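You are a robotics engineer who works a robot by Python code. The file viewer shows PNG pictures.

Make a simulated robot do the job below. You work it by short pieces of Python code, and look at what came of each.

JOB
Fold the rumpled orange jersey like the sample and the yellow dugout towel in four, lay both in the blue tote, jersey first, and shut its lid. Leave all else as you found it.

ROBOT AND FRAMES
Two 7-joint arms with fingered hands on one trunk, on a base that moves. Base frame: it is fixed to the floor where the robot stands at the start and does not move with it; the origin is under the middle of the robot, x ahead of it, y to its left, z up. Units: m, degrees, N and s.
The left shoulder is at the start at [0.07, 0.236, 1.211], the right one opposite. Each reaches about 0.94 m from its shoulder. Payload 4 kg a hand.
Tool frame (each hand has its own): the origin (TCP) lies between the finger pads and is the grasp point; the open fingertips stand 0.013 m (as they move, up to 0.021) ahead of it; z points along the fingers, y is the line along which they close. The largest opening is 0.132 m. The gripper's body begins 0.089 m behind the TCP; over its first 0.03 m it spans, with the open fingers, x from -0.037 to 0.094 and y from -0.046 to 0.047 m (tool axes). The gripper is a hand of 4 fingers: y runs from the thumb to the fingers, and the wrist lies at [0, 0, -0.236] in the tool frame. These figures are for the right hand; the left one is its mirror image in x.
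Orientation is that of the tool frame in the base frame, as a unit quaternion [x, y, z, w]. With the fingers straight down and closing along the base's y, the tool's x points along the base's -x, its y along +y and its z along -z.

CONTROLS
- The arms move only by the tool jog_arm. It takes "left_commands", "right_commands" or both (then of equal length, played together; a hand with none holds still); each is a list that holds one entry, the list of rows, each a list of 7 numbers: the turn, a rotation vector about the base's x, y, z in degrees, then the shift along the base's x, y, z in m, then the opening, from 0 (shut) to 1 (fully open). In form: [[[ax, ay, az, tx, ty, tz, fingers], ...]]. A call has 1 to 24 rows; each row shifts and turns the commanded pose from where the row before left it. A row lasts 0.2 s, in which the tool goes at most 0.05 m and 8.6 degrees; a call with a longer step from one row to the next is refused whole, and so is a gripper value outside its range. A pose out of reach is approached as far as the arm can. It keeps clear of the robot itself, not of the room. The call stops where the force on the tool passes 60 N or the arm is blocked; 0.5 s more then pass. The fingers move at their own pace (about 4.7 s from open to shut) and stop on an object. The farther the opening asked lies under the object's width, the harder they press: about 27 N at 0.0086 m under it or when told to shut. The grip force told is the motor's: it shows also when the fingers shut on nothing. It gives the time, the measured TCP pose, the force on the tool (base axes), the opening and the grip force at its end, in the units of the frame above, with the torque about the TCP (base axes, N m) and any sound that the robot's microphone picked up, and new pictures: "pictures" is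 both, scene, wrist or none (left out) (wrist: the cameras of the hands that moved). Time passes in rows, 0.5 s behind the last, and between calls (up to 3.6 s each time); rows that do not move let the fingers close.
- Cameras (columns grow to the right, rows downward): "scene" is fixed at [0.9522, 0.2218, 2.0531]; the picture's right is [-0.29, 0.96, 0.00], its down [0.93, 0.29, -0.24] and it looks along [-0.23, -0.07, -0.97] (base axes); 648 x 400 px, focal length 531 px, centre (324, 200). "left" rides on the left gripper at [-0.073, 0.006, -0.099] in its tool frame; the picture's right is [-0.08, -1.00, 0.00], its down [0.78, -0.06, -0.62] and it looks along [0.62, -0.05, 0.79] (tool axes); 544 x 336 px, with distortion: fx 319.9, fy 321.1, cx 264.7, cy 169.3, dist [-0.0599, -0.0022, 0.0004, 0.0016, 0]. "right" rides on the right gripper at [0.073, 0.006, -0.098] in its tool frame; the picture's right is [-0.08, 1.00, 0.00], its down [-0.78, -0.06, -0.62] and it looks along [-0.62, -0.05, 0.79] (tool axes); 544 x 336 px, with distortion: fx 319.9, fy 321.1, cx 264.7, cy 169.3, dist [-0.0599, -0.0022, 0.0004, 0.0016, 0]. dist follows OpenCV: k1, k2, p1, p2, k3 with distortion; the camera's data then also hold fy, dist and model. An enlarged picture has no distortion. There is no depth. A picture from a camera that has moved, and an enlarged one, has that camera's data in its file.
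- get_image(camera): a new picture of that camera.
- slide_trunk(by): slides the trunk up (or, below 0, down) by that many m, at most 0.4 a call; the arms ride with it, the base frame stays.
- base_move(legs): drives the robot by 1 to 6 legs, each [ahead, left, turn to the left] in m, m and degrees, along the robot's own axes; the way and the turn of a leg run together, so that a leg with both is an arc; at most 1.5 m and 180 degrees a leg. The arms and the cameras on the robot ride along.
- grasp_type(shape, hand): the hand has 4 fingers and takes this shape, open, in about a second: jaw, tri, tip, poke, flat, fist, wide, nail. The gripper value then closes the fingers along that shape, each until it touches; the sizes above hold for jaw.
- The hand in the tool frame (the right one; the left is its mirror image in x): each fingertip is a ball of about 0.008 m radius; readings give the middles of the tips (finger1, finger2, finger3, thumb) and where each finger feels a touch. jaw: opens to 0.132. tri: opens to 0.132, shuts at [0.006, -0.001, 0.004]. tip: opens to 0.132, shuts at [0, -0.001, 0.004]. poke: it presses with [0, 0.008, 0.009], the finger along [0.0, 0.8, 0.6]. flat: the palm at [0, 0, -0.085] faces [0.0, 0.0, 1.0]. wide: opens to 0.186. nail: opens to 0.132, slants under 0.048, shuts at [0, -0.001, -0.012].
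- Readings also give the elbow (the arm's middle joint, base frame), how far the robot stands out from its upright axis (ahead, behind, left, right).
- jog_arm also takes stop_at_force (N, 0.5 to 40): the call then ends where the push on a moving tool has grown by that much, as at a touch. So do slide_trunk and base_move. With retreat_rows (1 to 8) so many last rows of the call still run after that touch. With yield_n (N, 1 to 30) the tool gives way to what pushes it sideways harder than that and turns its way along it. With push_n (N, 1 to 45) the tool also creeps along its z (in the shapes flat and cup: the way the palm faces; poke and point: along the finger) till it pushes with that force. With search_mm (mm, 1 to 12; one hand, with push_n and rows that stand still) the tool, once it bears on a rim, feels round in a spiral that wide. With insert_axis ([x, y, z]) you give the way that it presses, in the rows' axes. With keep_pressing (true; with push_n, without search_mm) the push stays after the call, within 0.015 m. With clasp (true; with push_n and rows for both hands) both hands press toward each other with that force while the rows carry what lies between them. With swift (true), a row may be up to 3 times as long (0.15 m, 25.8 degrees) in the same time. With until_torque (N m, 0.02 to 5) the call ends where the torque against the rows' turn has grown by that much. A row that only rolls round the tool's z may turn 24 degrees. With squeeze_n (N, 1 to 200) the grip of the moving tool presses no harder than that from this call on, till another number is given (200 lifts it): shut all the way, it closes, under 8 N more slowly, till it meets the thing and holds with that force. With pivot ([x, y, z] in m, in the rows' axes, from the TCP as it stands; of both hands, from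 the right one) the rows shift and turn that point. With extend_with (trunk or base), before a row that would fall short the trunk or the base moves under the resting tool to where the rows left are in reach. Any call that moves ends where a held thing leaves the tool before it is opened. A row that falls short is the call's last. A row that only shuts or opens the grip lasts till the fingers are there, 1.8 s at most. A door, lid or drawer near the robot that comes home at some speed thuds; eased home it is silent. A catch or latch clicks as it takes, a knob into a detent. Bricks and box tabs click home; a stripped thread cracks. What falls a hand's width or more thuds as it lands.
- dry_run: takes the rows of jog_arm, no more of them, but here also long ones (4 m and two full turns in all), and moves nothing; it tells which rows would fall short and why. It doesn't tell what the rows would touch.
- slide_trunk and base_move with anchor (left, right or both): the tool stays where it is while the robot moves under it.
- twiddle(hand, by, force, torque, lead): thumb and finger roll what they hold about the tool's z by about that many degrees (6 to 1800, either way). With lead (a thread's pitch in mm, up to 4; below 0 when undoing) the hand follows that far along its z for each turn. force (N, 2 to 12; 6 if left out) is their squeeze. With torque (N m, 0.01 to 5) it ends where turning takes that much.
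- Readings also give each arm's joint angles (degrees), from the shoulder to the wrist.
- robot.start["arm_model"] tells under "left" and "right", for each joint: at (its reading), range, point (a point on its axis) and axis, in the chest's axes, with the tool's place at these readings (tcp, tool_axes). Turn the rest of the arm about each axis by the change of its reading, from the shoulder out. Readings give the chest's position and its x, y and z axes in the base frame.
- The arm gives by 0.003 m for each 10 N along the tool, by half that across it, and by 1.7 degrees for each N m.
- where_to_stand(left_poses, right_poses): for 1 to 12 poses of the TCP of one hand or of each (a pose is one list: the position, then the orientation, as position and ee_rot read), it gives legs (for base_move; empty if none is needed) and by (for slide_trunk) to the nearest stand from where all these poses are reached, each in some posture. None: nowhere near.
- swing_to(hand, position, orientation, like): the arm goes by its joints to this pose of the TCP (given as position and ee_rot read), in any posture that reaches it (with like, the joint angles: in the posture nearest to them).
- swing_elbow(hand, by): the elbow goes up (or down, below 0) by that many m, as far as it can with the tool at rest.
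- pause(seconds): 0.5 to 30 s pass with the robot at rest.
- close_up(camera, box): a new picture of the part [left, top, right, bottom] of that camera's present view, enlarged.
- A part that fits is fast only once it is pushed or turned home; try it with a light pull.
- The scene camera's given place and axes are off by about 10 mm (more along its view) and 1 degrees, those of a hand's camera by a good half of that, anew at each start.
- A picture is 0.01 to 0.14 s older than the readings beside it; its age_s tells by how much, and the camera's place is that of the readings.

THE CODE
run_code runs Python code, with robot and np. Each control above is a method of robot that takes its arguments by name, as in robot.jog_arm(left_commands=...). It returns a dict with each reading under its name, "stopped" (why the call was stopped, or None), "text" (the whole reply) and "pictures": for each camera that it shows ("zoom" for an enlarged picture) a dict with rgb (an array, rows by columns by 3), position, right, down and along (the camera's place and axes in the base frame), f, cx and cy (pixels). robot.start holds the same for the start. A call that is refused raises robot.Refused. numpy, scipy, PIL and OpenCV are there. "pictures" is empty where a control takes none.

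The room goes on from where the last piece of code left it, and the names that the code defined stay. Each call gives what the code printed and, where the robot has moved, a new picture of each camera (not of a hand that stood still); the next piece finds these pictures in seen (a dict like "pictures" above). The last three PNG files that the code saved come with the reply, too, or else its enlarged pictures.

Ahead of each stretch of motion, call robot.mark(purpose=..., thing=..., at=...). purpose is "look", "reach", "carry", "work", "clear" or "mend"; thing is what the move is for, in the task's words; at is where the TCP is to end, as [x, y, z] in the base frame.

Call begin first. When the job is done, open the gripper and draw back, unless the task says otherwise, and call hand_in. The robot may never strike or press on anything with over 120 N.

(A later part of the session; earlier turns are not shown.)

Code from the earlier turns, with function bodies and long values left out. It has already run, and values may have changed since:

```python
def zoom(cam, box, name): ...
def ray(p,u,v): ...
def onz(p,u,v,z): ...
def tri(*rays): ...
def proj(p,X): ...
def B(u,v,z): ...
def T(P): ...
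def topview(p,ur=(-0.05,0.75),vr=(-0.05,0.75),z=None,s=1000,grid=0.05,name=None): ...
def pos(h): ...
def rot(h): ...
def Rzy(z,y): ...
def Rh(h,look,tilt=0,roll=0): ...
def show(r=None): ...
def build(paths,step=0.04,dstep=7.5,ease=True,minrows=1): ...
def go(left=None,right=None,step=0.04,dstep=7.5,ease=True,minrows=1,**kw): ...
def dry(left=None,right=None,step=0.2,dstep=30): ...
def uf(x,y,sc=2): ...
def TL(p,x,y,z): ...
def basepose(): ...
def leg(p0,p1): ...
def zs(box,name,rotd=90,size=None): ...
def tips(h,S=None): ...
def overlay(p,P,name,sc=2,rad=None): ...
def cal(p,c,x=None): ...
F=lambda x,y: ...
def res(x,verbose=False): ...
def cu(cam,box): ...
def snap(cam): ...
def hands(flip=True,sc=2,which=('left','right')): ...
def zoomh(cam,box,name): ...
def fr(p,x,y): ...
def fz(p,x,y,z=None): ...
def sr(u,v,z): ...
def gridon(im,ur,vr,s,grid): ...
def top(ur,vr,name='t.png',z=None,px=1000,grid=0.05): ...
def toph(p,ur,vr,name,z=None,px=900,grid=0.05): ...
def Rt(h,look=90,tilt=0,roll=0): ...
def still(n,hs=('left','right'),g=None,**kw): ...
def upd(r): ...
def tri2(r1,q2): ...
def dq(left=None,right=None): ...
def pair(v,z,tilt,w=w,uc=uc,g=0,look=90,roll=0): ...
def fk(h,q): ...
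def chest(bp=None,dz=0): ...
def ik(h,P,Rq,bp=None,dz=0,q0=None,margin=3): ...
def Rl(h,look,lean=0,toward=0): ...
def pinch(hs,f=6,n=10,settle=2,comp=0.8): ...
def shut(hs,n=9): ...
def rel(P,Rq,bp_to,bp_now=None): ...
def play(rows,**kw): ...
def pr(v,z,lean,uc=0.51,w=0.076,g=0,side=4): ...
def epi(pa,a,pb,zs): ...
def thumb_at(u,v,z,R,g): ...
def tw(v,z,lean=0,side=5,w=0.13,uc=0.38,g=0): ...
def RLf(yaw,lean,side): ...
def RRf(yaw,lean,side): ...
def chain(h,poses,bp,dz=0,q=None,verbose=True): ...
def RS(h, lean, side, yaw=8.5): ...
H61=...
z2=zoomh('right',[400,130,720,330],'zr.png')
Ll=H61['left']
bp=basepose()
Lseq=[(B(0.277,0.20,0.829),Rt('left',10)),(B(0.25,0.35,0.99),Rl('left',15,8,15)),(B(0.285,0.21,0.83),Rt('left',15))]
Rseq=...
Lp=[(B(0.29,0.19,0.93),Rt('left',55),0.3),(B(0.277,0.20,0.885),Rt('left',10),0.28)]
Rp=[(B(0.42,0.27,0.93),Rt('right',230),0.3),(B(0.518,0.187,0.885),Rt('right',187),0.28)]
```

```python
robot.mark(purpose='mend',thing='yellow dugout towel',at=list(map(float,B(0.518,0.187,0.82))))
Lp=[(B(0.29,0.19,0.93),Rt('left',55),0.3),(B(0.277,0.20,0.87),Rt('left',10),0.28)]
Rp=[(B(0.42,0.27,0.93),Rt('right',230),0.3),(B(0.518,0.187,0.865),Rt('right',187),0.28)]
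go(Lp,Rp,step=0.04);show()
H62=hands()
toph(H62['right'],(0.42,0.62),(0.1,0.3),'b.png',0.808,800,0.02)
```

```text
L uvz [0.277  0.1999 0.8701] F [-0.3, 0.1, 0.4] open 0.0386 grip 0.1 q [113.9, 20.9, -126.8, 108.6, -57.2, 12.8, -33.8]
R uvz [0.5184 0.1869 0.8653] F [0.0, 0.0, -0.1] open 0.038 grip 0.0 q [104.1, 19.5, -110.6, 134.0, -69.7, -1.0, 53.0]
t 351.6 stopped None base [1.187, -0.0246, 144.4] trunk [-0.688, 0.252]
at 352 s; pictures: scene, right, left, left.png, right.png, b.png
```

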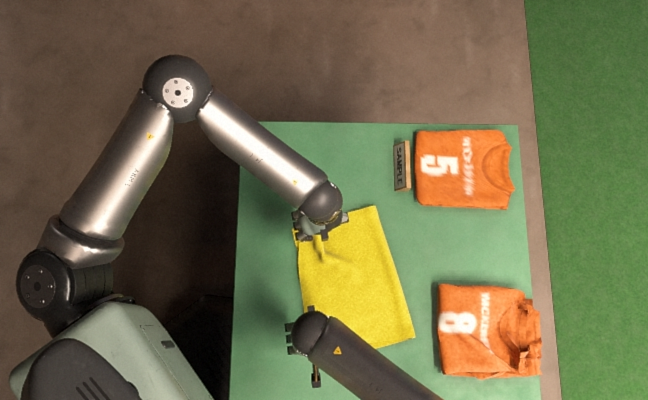

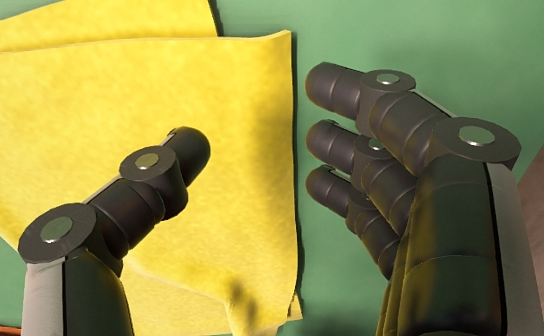

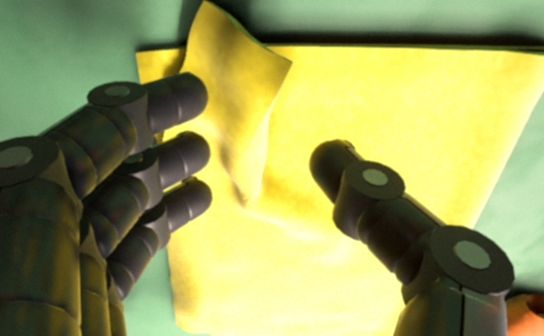

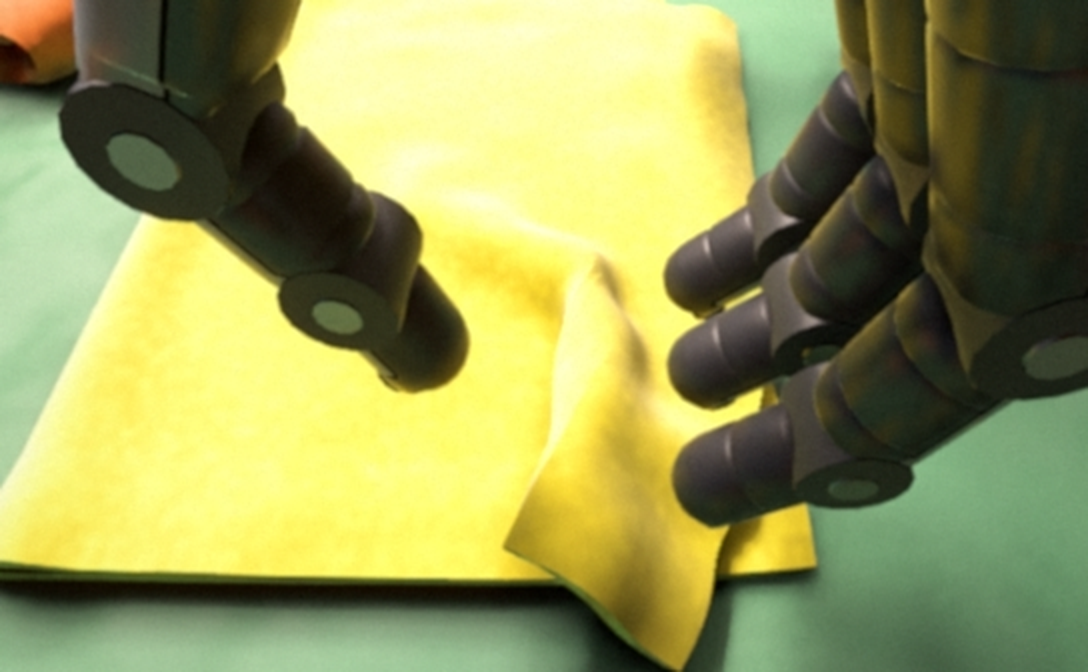

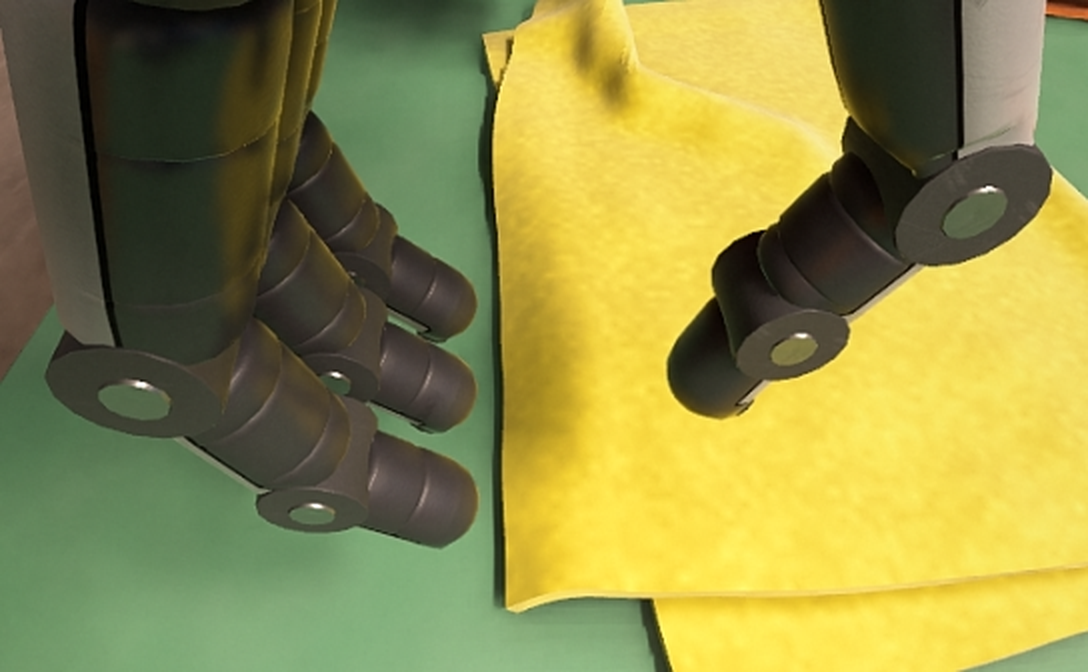

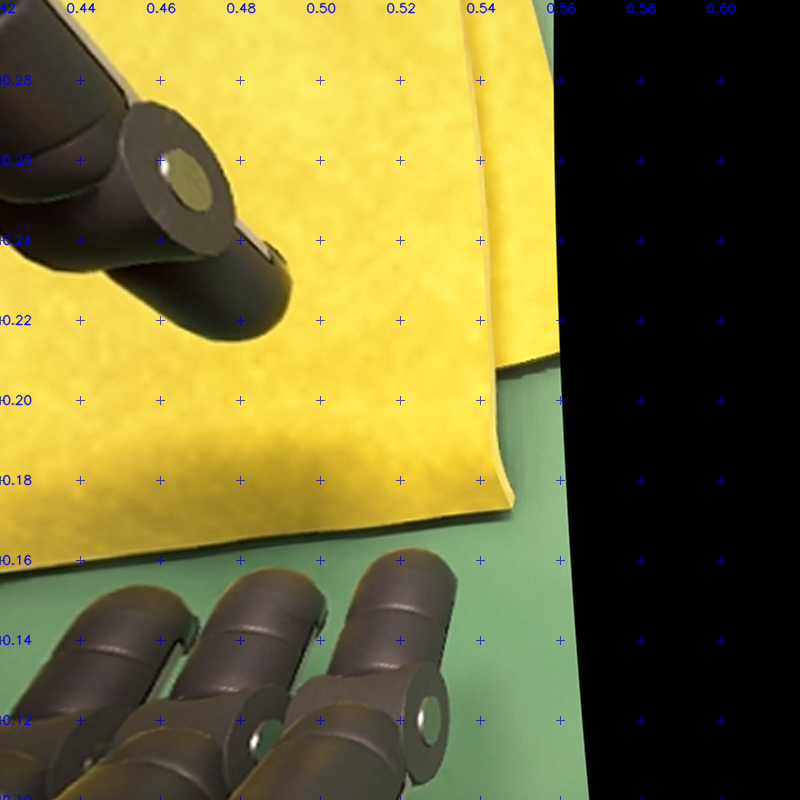

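```python
go([(B(0.276,0.199,0.829),Rt('left',10),0.28)],[(B(0.515,0.1875,0.8225),Rt('right',187),0.28)],step=0.016)
shut(['left'],7)
pinch(['right'],f=5,n=8,settle=2,comp=-0.7)
H63=hands()
```

```text
L uvz [0.2769 0.199  0.8295] F [0.2, -0.1, 1.1] open 0.008 grip 27.0 q [109.0, 20.1, -128.5, 106.7, -54.7, 8.5, -35.2]
R uvz [0.5143 0.1876 0.8225] F [0.4, 0.2, 0.3] open 0.0384 grip 0.1 q [99.2, 17.9, -115.3, 130.3, -67.0, -7.7, 50.1]
t 356.8 stopped None base [1.187, -0.0246, 144.4] trunk [-0.688, 0.252]
left [[-0.0231, 0.0048, 0.0012], [-0.0003, 0.0135, 0.0057], [0.0231, 0.0029, 0.001], [-0.0004, -0.0036, -0.0013]] None
L uvz [0.277  0.1989 0.8295] F [0.3, 0.3, 1.2] open 0.0044 grip 27.0 q [109.0, 20.1, -128.5, 106.7, -54.7, 8.5, -35.3]
R uvz [0.5132 0.2009 0.8204] F [-0.7, 1.0, 4.6] open 0.0 grip 26.8 q [99.2, 19.6, -115.9, 129.2, -66.8, -7.7, 47.3]
t 359.7 stopped None base [1.187, -0.0246, 144.4] trunk [-0.688, 0.252]
right [[0.0228, -0.0008, 0.0029], [0.0, 0.0084, 0.0063], [-0.0231, 0.0009, 0.0053], [0.0002, -0.013, 0.0039]] None
at 360 s; pictures: scene, right, left, left.png, right.png
```

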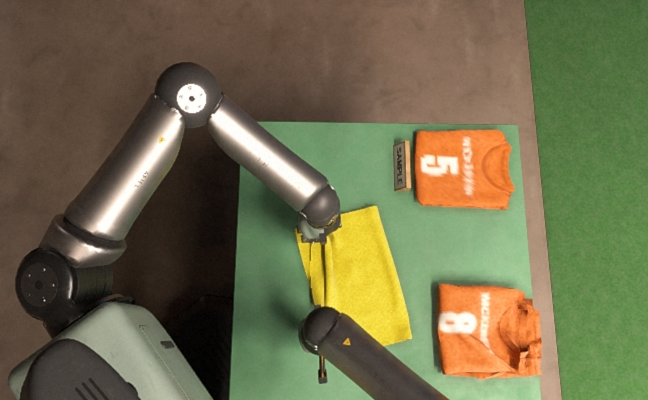

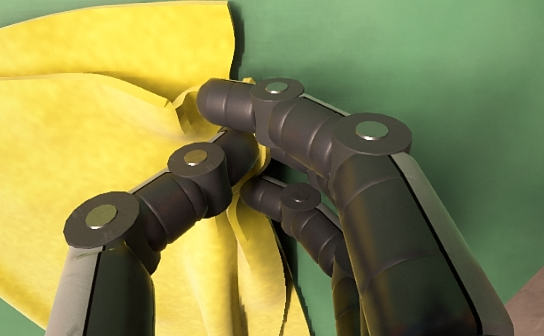

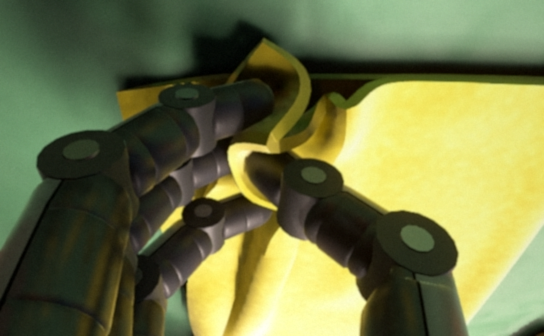

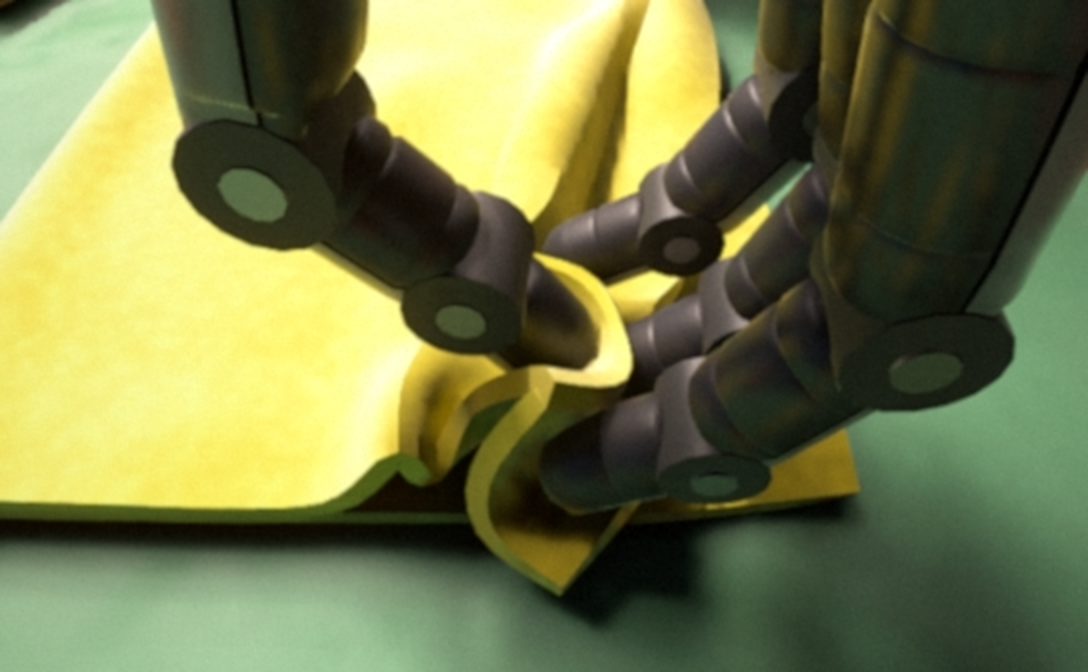

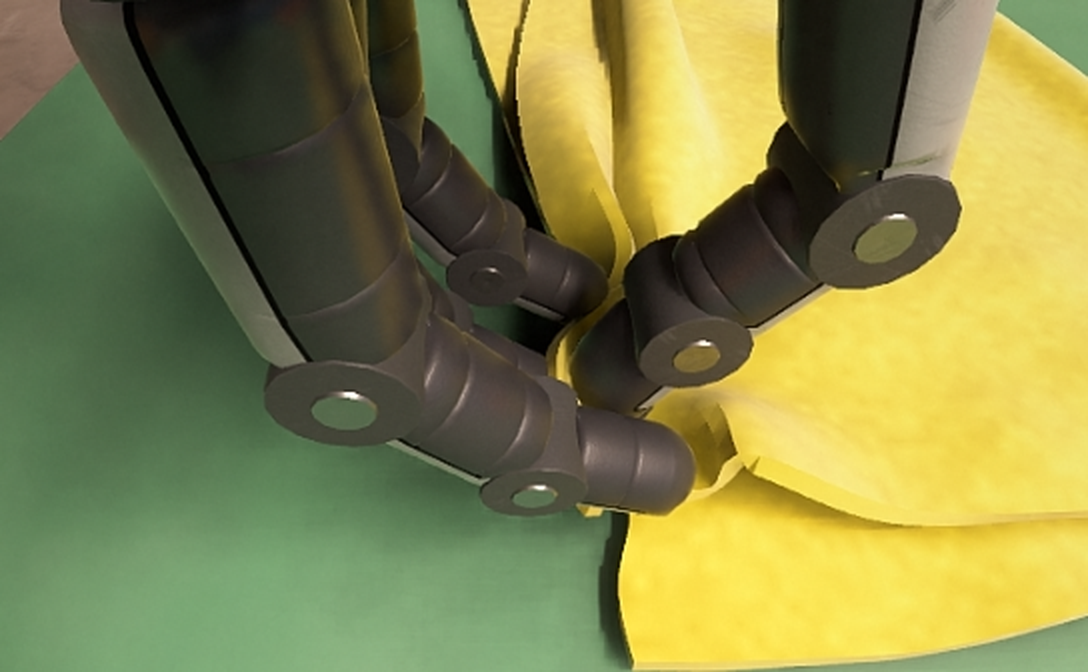

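```python
Lp=[(B(0.272,0.22,0.875),Rt('left',12),0)]
Rp=[(B(0.511,0.23,0.875),Rt('right',190),0)]
go(Lp,Rp,step=0.02);show()
H64=hands()
```

```text
L uvz [0.2722 0.2208 0.8749] F [1.1, 0.6, 0.2] open 0.0044 grip 26.8 q [112.9, 19.2, -125.5, 104.1, -58.5, 14.4, -34.2]
R uvz [0.5106 0.2302 0.8738] F [-1.1, -0.4, -0.2] open 0.0 grip 27.4 q [105.9, 25.0, -111.9, 130.0, -69.3, 1.6, 40.8]
t 361.7 stopped None base [1.187, -0.0246, 144.4] trunk [-0.688, 0.252]
at 362 s; pictures: scene, right, left, left.png, right.png
```

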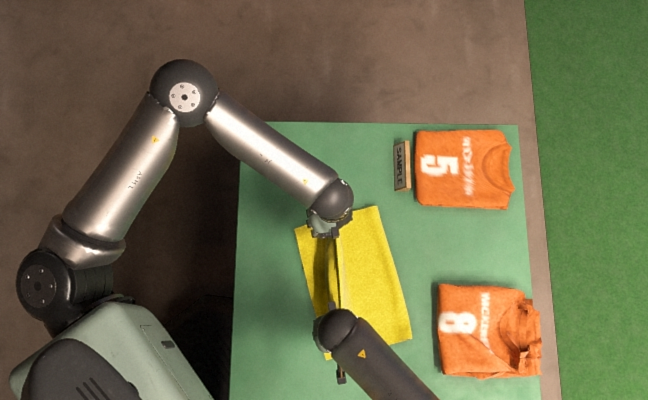

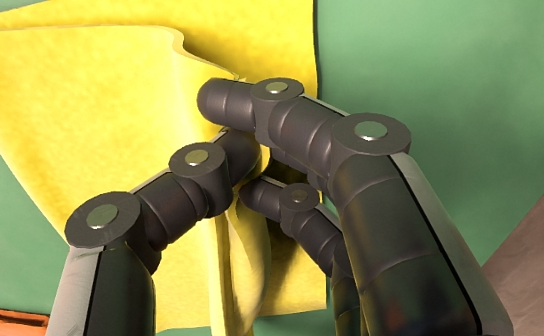

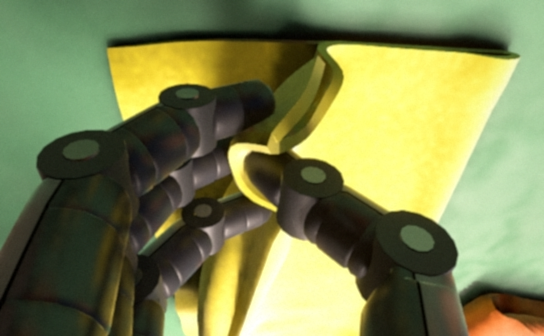

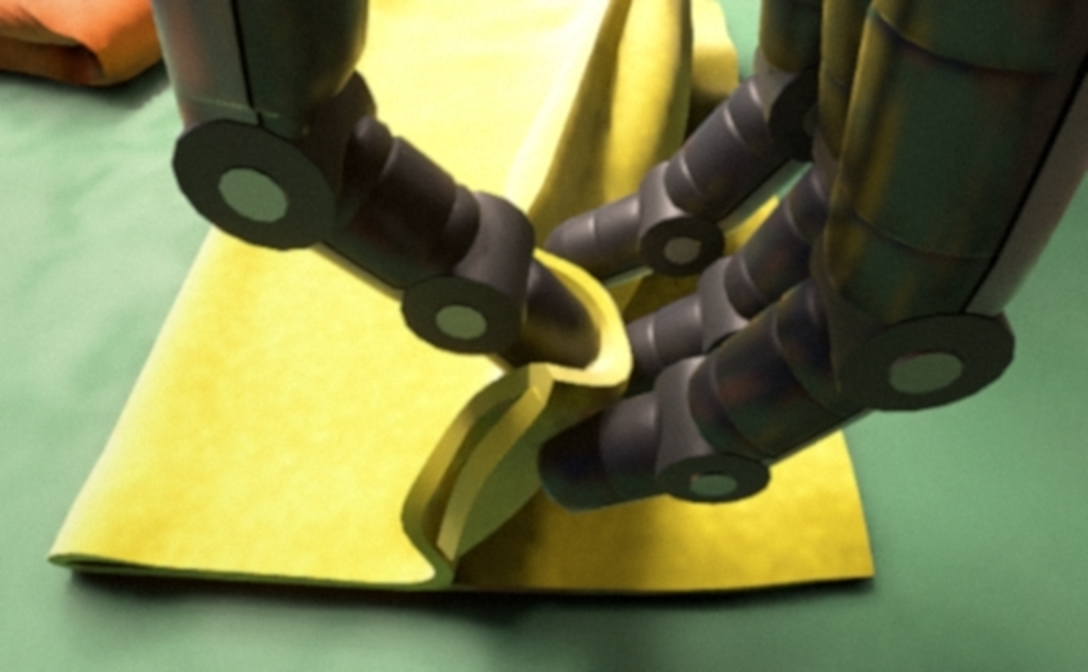

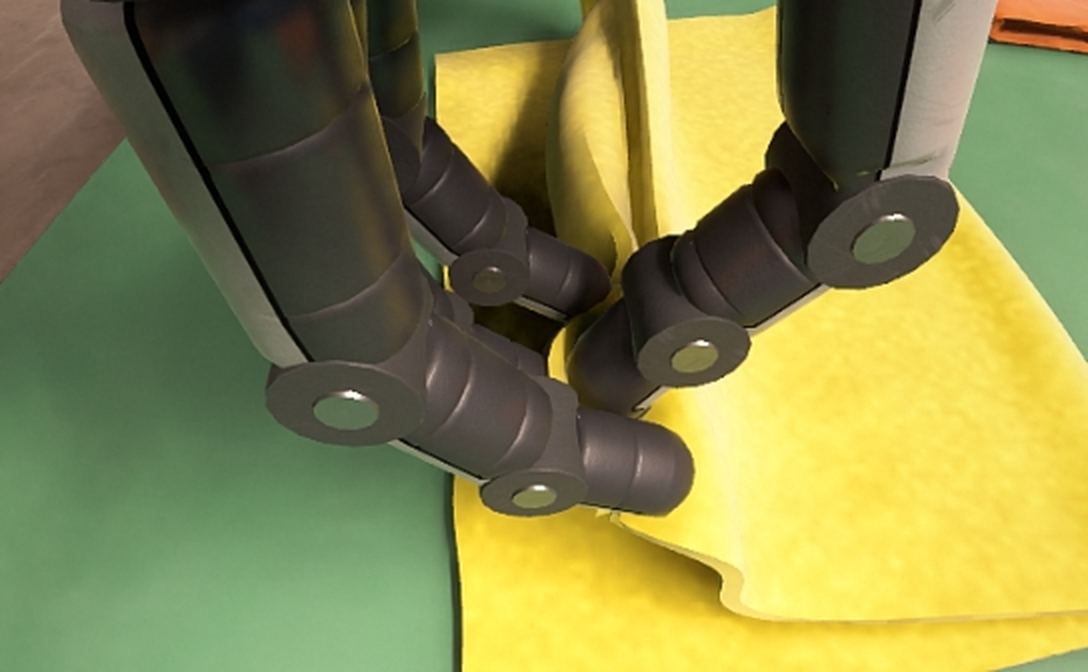

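```python
print(fz(H64['left'],874,577,0.805),fz(H64['left'],50,557,0.812),fz(H64['right'],437,55,0.805))
top((0.15,0.66),(0.05,0.55),'top.png',0.808,900,0.02)
```

```text
[0.2734 0.1385 0.805 ] [0.2163 0.3405 0.812 ] [0.2669 0.1373 0.805 ]
at 362 s; pictures: top.png
```

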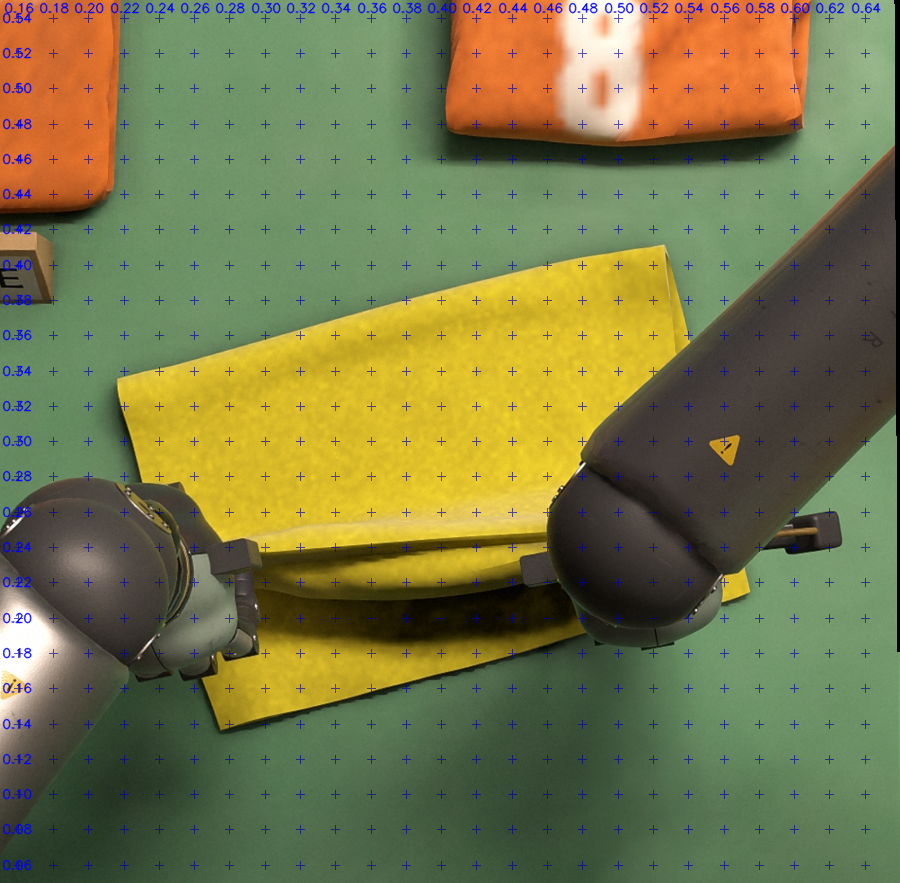

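```python
CL=np.array([0.274,0.137]);ang=14.4;eu=np.array([np.cos(np.radians(ang)),np.sin(np.radians(ang))]);ev=np.array([-eu[1],eu[0]])
def Q(a,b,z): p=CL+a*eu+b*ev;return B(p[0],p[1],z)
def AB(p): d=np.array(p[:2])-CL;return round(float(d@eu),4),round(float(d@ev),4)
Lp=[(Q(0.033,0.165,0.935),RLf(ang,0,3),0),(Q(0.037,0.245,0.96),RLf(ang,0,3),0),(Q(0.037,0.238,0.928),RLf(ang,0,3),0),(Q(0.037,0.17,0.90),RLf(ang,0,3),0),(Q(0.037,0.10,0.868),RLf(ang,-8,2),0)]
Rp=[(Q(0.265,0.14,0.945),RRf(ang,0,3),0),(Q(0.271,0.245,0.985),RRf(ang,0,3),0),(Q(0.271,0.238,0.952),RRf(ang,0,3),0),(Q(0.271,0.158,0.918),RRf(ang,0,3),0),(Q(0.271,0.078,0.872),RRf(ang,0,2),0)]
print(AB(T(pos('left'))),AB(T(pos('right'))))
s=dq(Lp,Rp);print(s)
if 'every' in s:
    robot.mark(purpose='mend',thing='yellow dugout towel',at=list(map(float,Rp[-1][0])))
    go(Lp,Rp,step=0.022);show()
    H65=hands()
    top((0.15,0.66),(0.05,0.55),'top.png',0.81,900,0.02)
```

```text
(0.0191, 0.0816) (0.2523, 0.0314)
every row is in reach
L uvz [0.284  0.2431 0.8674] F [0.3, 0.4, 0.1] open 0.0044 grip 26.8 q [109.0, 12.1, -124.8, 90.8, -62.4, 25.5, -36.5]
R uvz [0.5179 0.2799 0.8712] F [-0.6, -0.1, -0.1] open 0.0 grip 27.2 q [107.7, 32.6, -115.8, 127.8, -66.6, 0.8, 26.2]
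t 366.5 stopped None base [1.187, -0.0246, 144.4] trunk [-0.688, 0.252]
at 366 s; pictures: scene, right, left, left.png, right.png, top.png
```

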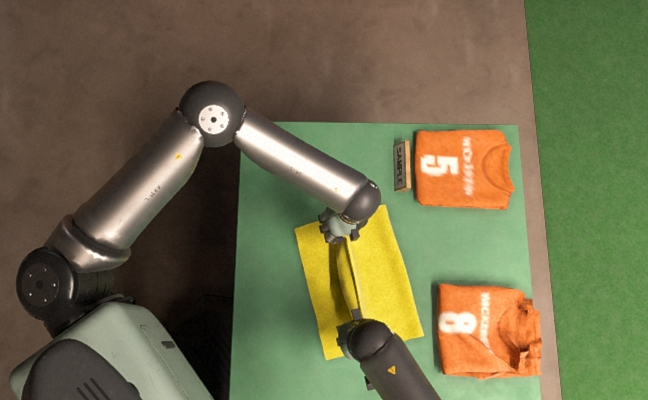

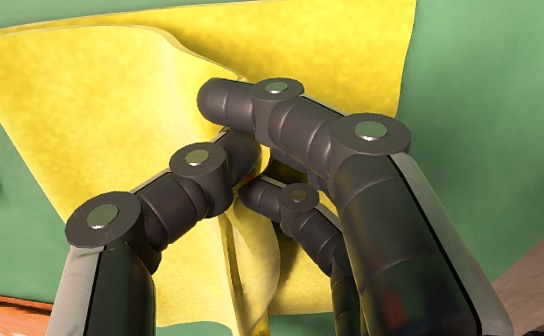

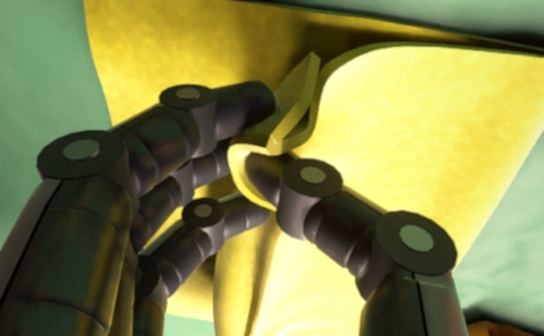

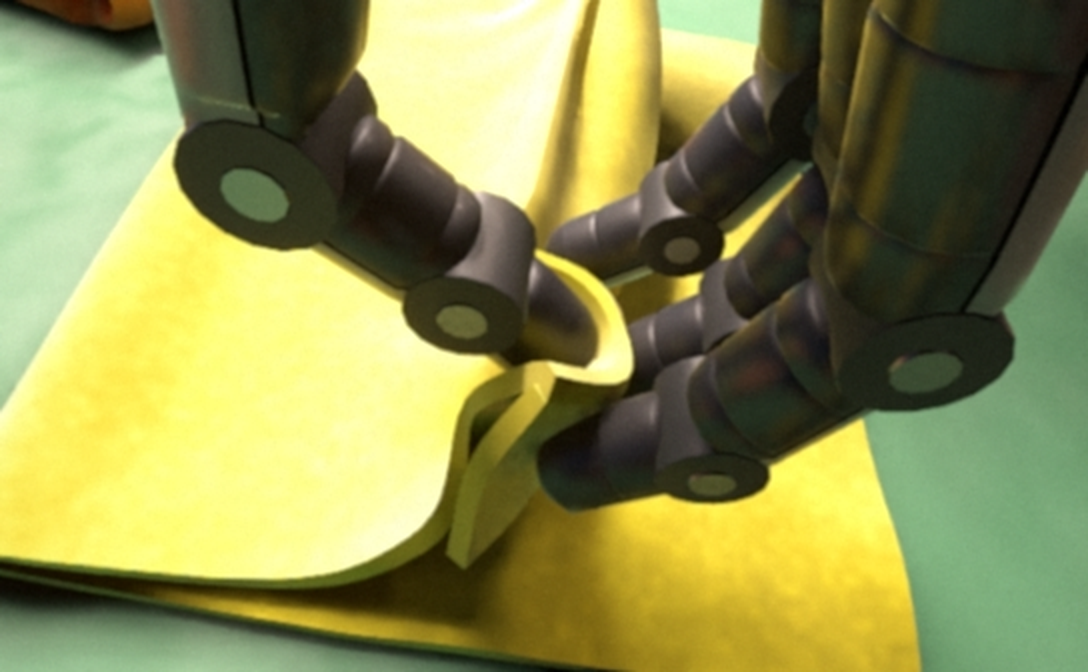

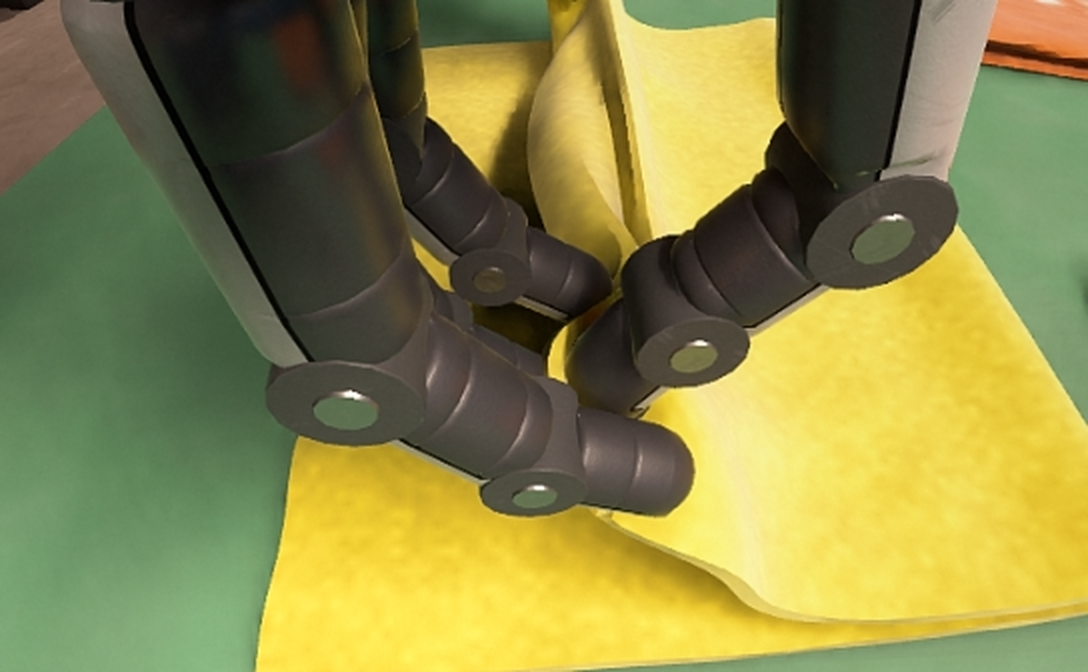

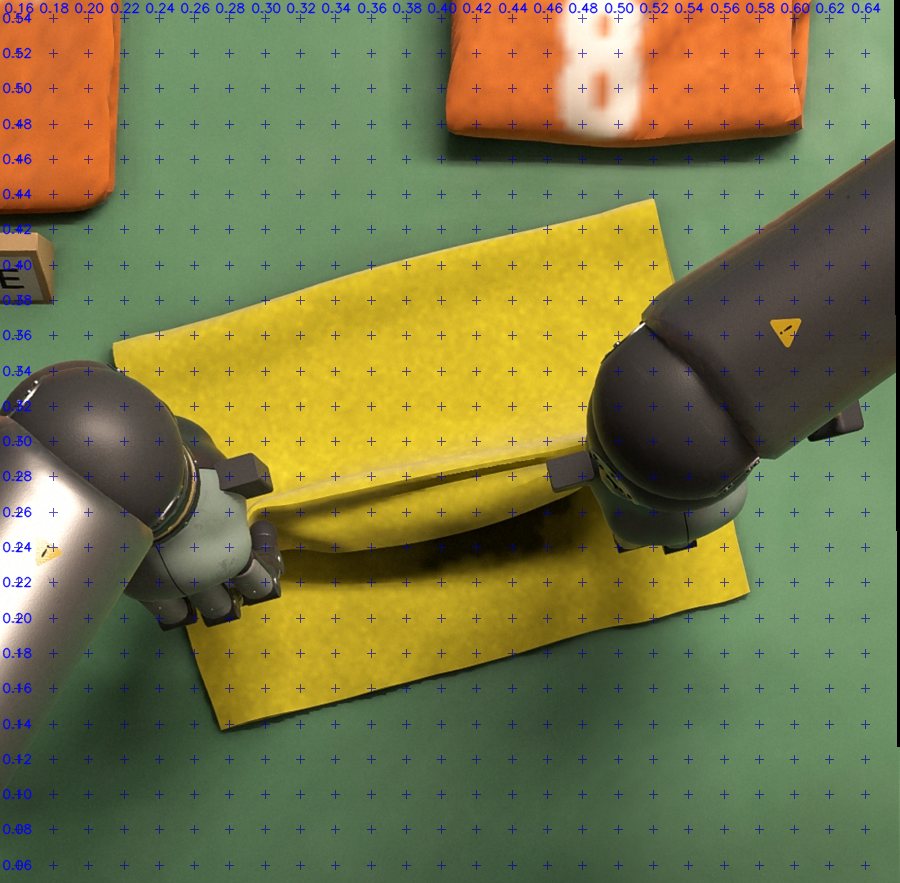

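```python
Lp=[(Q(0.036,0.083,0.852),RLf(ang,-22,2),0),(Q(0.036,0.086,0.829),RLf(ang,-22,2),0)]
Rp=[(Q(0.271,0.058,0.850),RRf(ang,0,2),0),(Q(0.272,0.050,0.829),RRf(ang,0,2),0)]
s=dq(Lp,Rp);print(s)
if 'every' in s:
    go(Lp,Rp,step=0.012,dstep=6);show()
    H66=hands()
    top((0.15,0.66),(0.05,0.55),'top.png',0.81,900,0.02)
```

```text
every row is in reach
L uvz [0.2881 0.2298 0.8298] F [0.7, 0.6, 1.0] open 0.004 grip 27.1 q [102.6, 1.3, -131.9, 73.4, -68.0, 40.7, -46.5]
R uvz [0.5251 0.2532 0.8291] F [-0.8, -0.6, 0.1] open 0.0 grip 27.1 q [102.5, 29.5, -118.7, 128.9, -63.8, -6.5, 28.8]
t 368.2 stopped None base [1.187, -0.0246, 144.4] trunk [-0.688, 0.252]
at 368 s; pictures: scene, right, left, left.png, right.png, top.png
```

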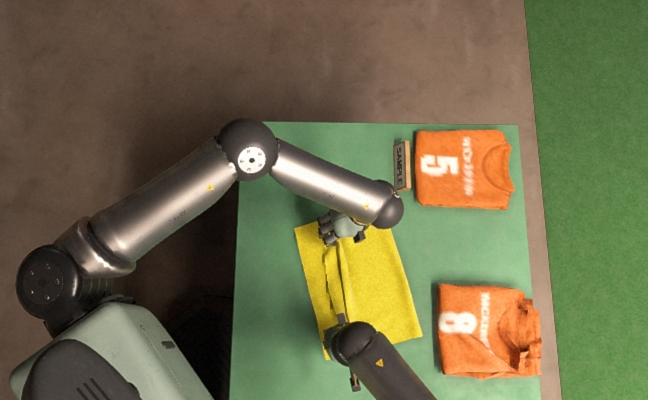

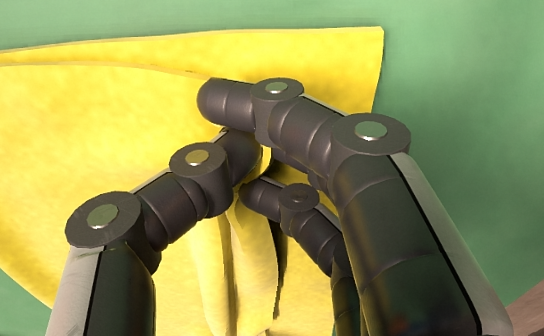

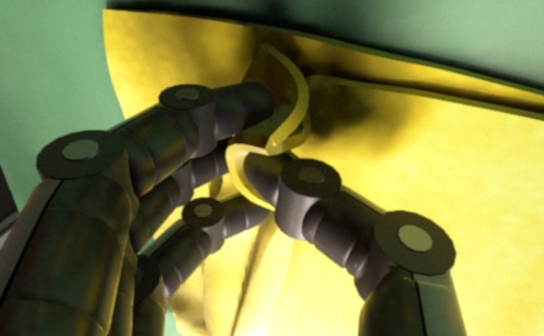

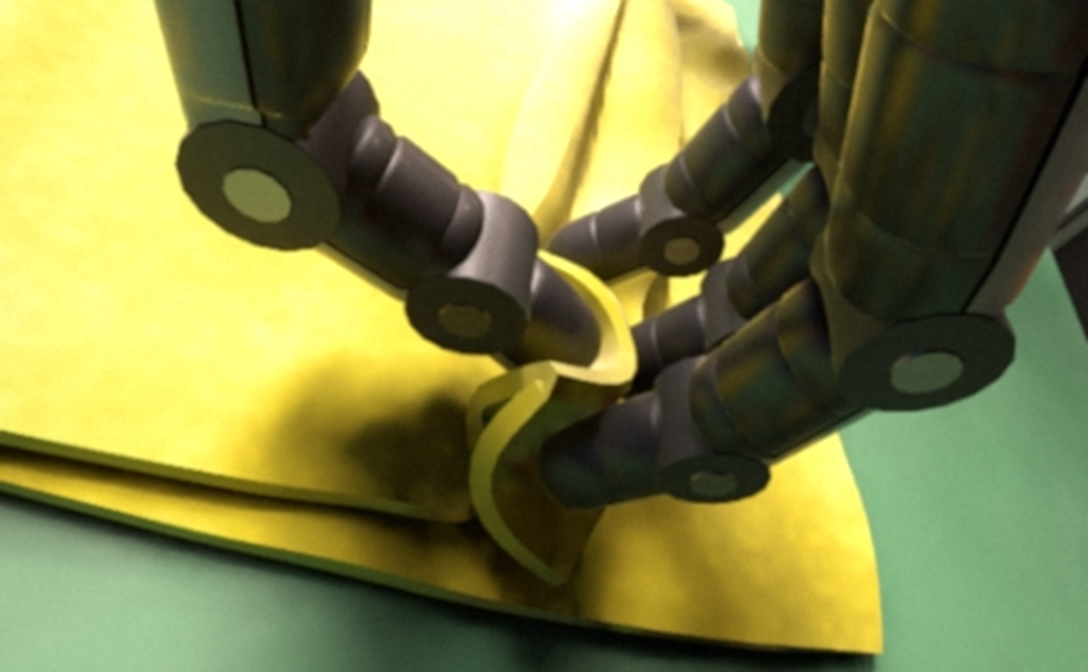

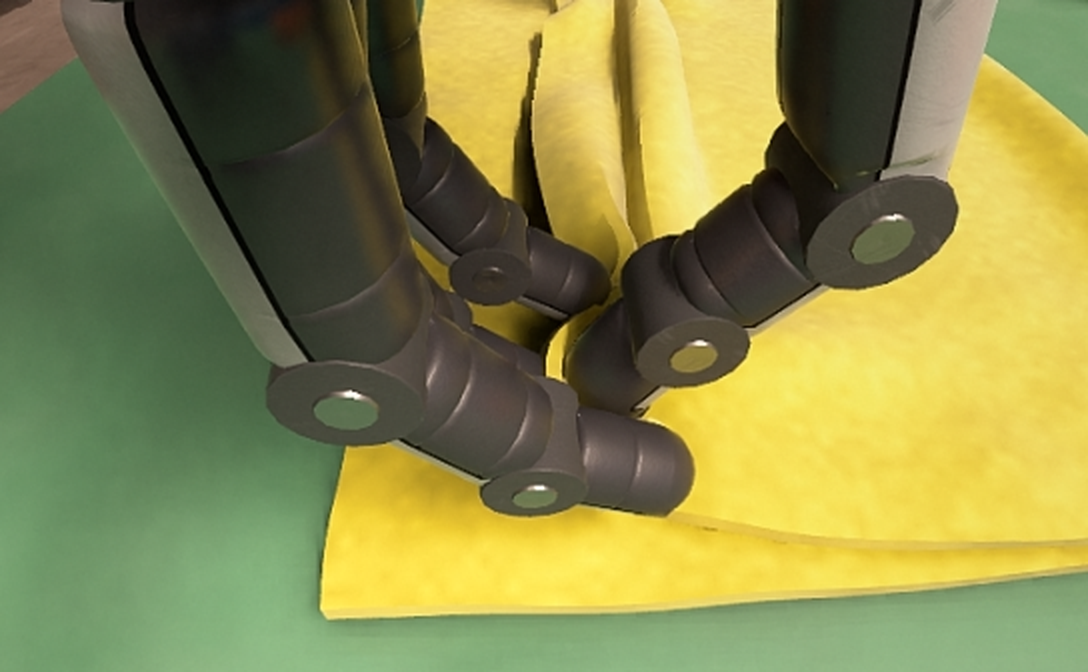

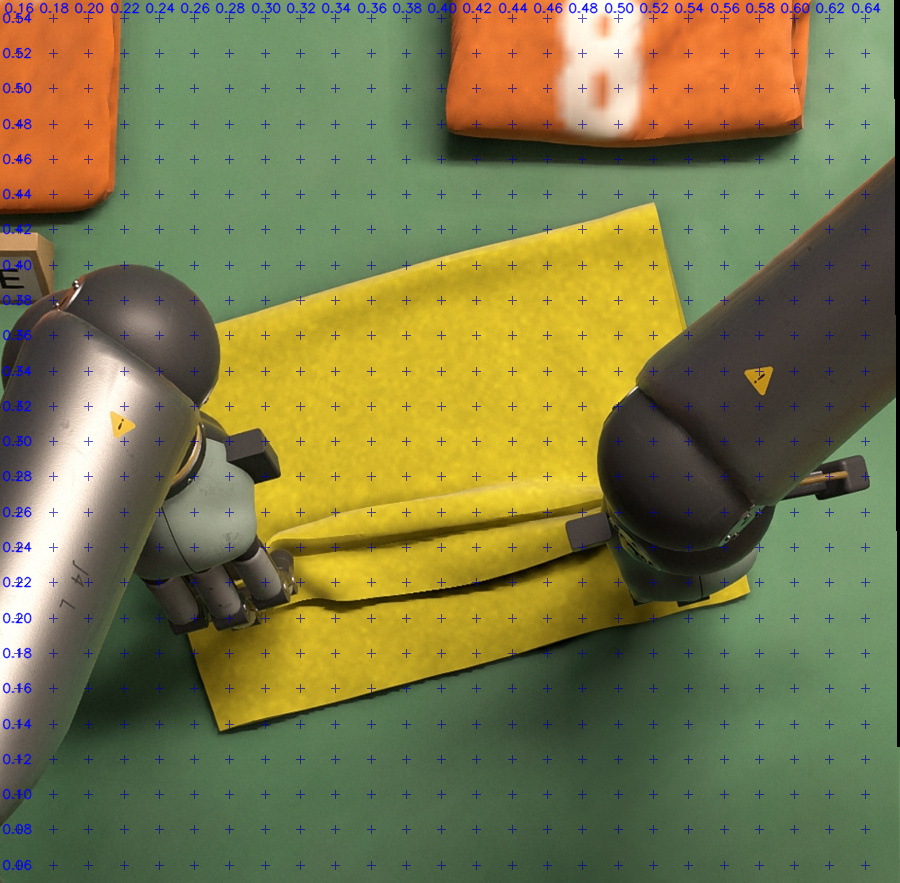

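```python
robot.mark(purpose='clear',thing='yellow dugout towel',at=list(map(float,Q(0.272,0.037,0.829))))
go([(Q(0.036,0.066,0.835),RLf(ang,-14,2),0.42)],[(Q(0.272,0.036,0.829),RRf(ang,0,2),0.42)],minrows=10,ease=False);show()
H67=hands()
top((0.15,0.66),(0.05,0.55),'top.png',0.81,900,0.02)
```

```text
L uvz [0.2917 0.2098 0.8345] F [-0.6, 0.1, 0.3] open 0.0564 grip 0.0 q [106.1, 11.1, -127.7, 90.9, -62.0, 27.5, -37.0]
R uvz [0.5281 0.2389 0.8295] F [0.2, 0.3, 0.0] open 0.0418 grip 0.1 q [102.1, 28.0, -118.2, 130.4, -64.4, -7.0, 32.1]
t 370.6 stopped None base [1.187, -0.0246, 144.4] trunk [-0.688, 0.252]
at 371 s; pictures: scene, right, left, left.png, right.png, top.png
```

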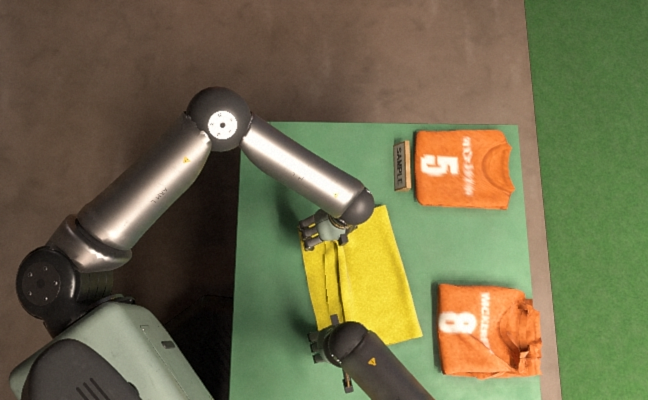

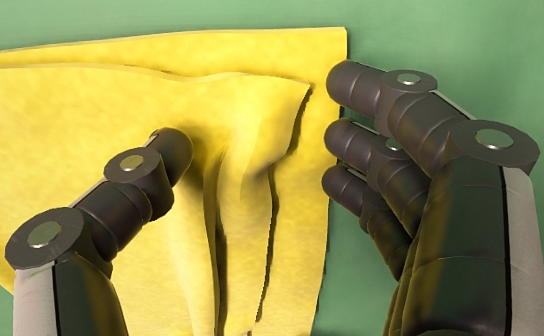

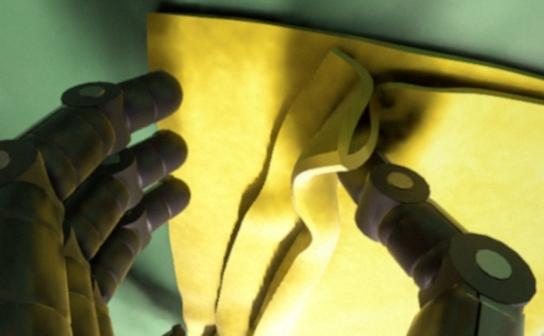

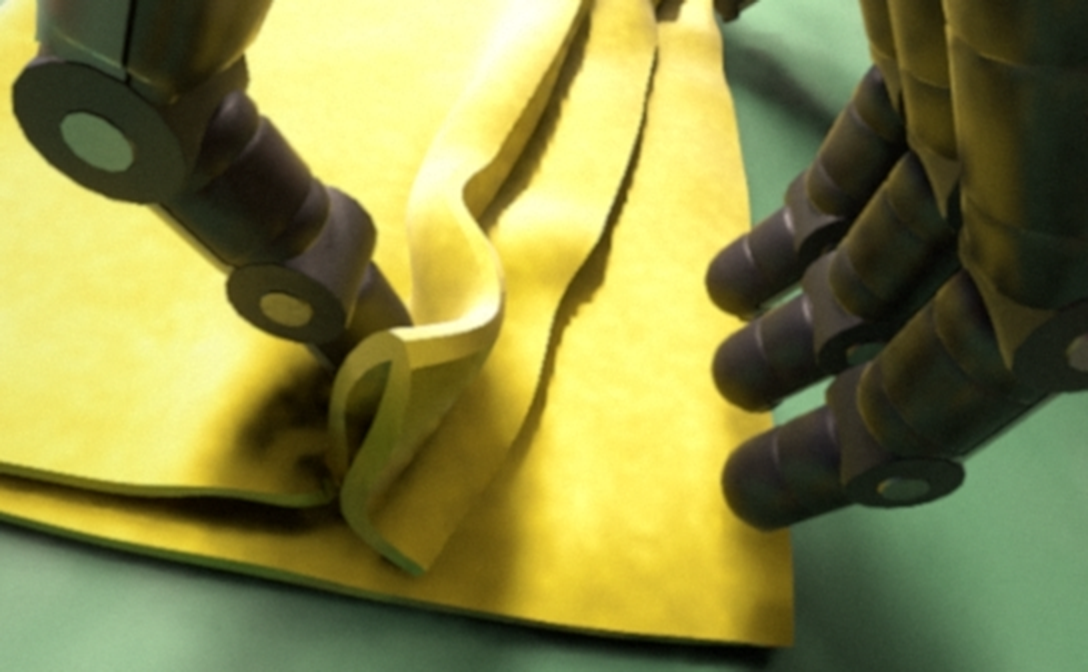

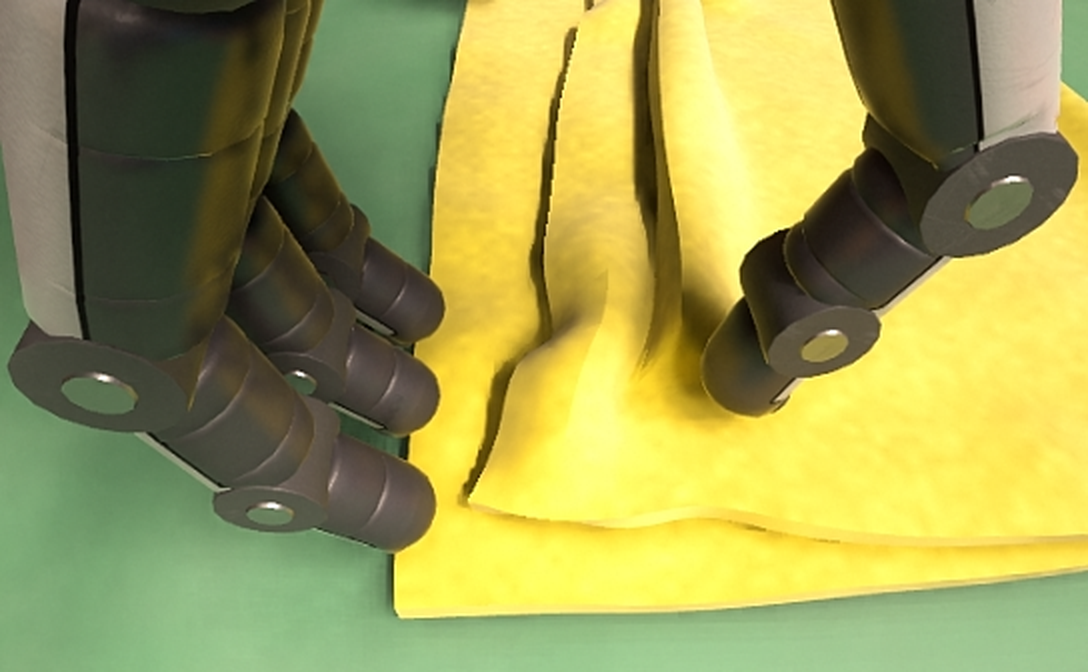

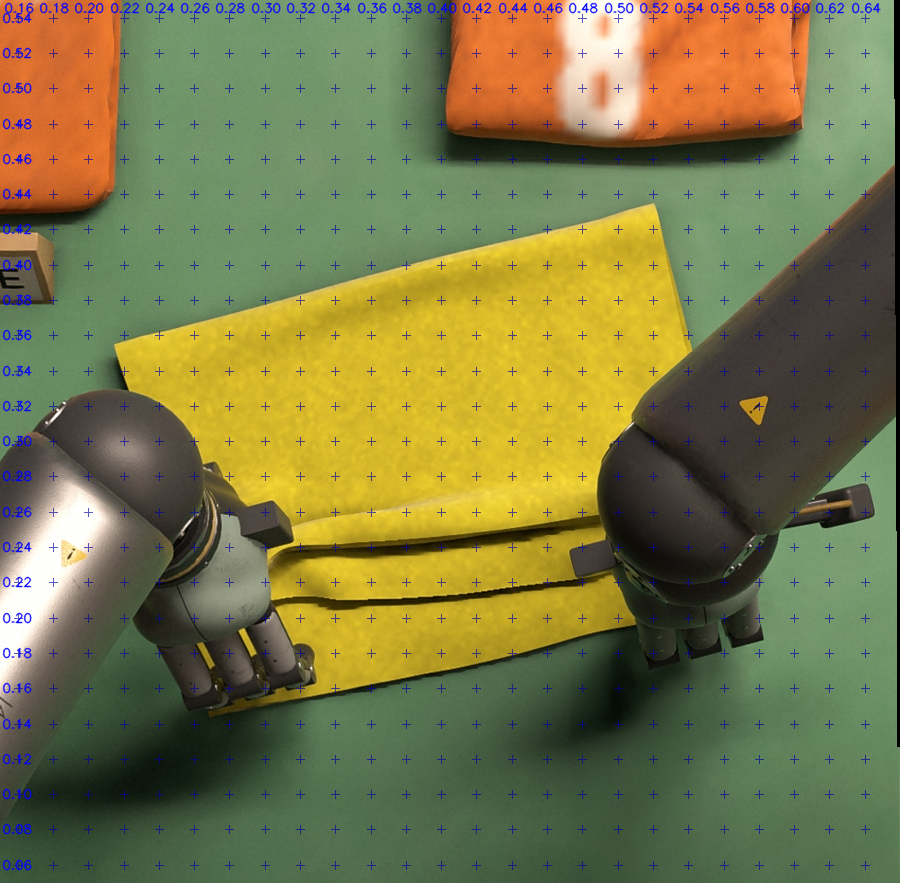

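```python
Ll=H67['left'];Rr=H67['right']
print('L edge',[AB(fz(Ll,*q,0.813)) for q in[(420,572),(530,410),(560,315),(600,240),(640,140)]])
print('L base',[AB(fz(Ll,*q,0.813)) for q in[(350,500),(400,470),(470,385),(490,225)]],'low corner',AB(fz(Ll,793,645,0.805)),'body edge',AB(fz(Ll,320,503,0.811)),AB(fz(Ll,0,468,0.811)))
print('R edge',[AB(fz(Rr,*q,0.813)) for q in[(470,502),(505,390),(552,335),(547,240),(560,100)]])
print('R base',[AB(fz(Rr,*q,0.813)) for q in[(645,365),(655,250),(645,100)]],'low corner',AB(fz(Rr,397,613,0.805)))
for h in('left','right'): print(h,[(AB(T(x)),round(x[2],3)) for x in tips(h)])
```

```text
L edge [(-0.0026, 0.0846), (0.0338, 0.0692), (0.0615, 0.0647), (0.0912, 0.0557), (0.1447, 0.0435)]
L base [(0.0077, 0.0992), (0.0152, 0.092), (0.0368, 0.0823), (0.0867, 0.0852)] low corner (-0.0033, 0.0104) body edge (0.0071, 0.1043) (0.0023, 0.1568)
R edge [(0.2893, 0.0144), (0.2631, 0.0216), (0.2481, 0.033), (0.2145, 0.0338), (0.1422, 0.0426)]
R base [(0.2585, 0.0536), (0.2206, 0.0624), (0.1442, 0.0721)] low corner (0.307, 0.0002)
left [((0.0124, 0.0306), np.float64(0.837)), ((0.0349, 0.0304), np.float64(0.839)), ((0.0584, 0.0305), np.float64(0.839)), ((0.0363, 0.1034), np.float64(0.823))]
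right [((0.2944, 0.0056), np.float64(0.823)), ((0.2713, 0.006), np.float64(0.823)), ((0.2483, 0.0055), np.float64(0.824)), ((0.2717, 0.0657), np.float64(0.826))]
at 371 s; pictures: none, as the robot has not moved
```

```python
robot.mark(purpose='mend',thing='yellow dugout towel',at=list(map(float,Q(0.047,0.06,0.823))))
Lp=[(Q(0.042,0.082,0.838),RLf(ang,-7,0),0.27),(Q(0.047,0.092,0.834),RLf(ang,-2,0),0.14),(Q(0.047,0.092,0.825),RLf(ang,-2,0),0.14)]
Rp=[(Q(0.268,0.052,0.836),RRf(ang,0,0),0.3),(Q(0.265,0.0625,0.834),RRf(ang,-2,0),0.19),(Q(0.265,0.0625,0.825),RRf(ang,-2,0),0.19)]
go(Lp,Rp,step=0.004,dstep=2,ease=False);show()
H68=hands()
```

```text
L uvz [0.2967 0.2372 0.8251] F [-0.1, -0.1, 0.3] open 0.0158 grip 6.3 q [106.1, 12.8, -125.8, 97.5, -57.7, 13.0, -30.7]
R uvz [0.5143 0.2636 0.8251] F [-0.3, -0.2, 1.9] open 0.0242 grip 0.3 q [102.4, 27.9, -119.0, 123.3, -63.8, -1.3, 25.6]
t 373.3 stopped None base [1.187, -0.0246, 144.4] trunk [-0.688, 0.252]
at 374 s; pictures: scene, right, left, left.png, right.png
```

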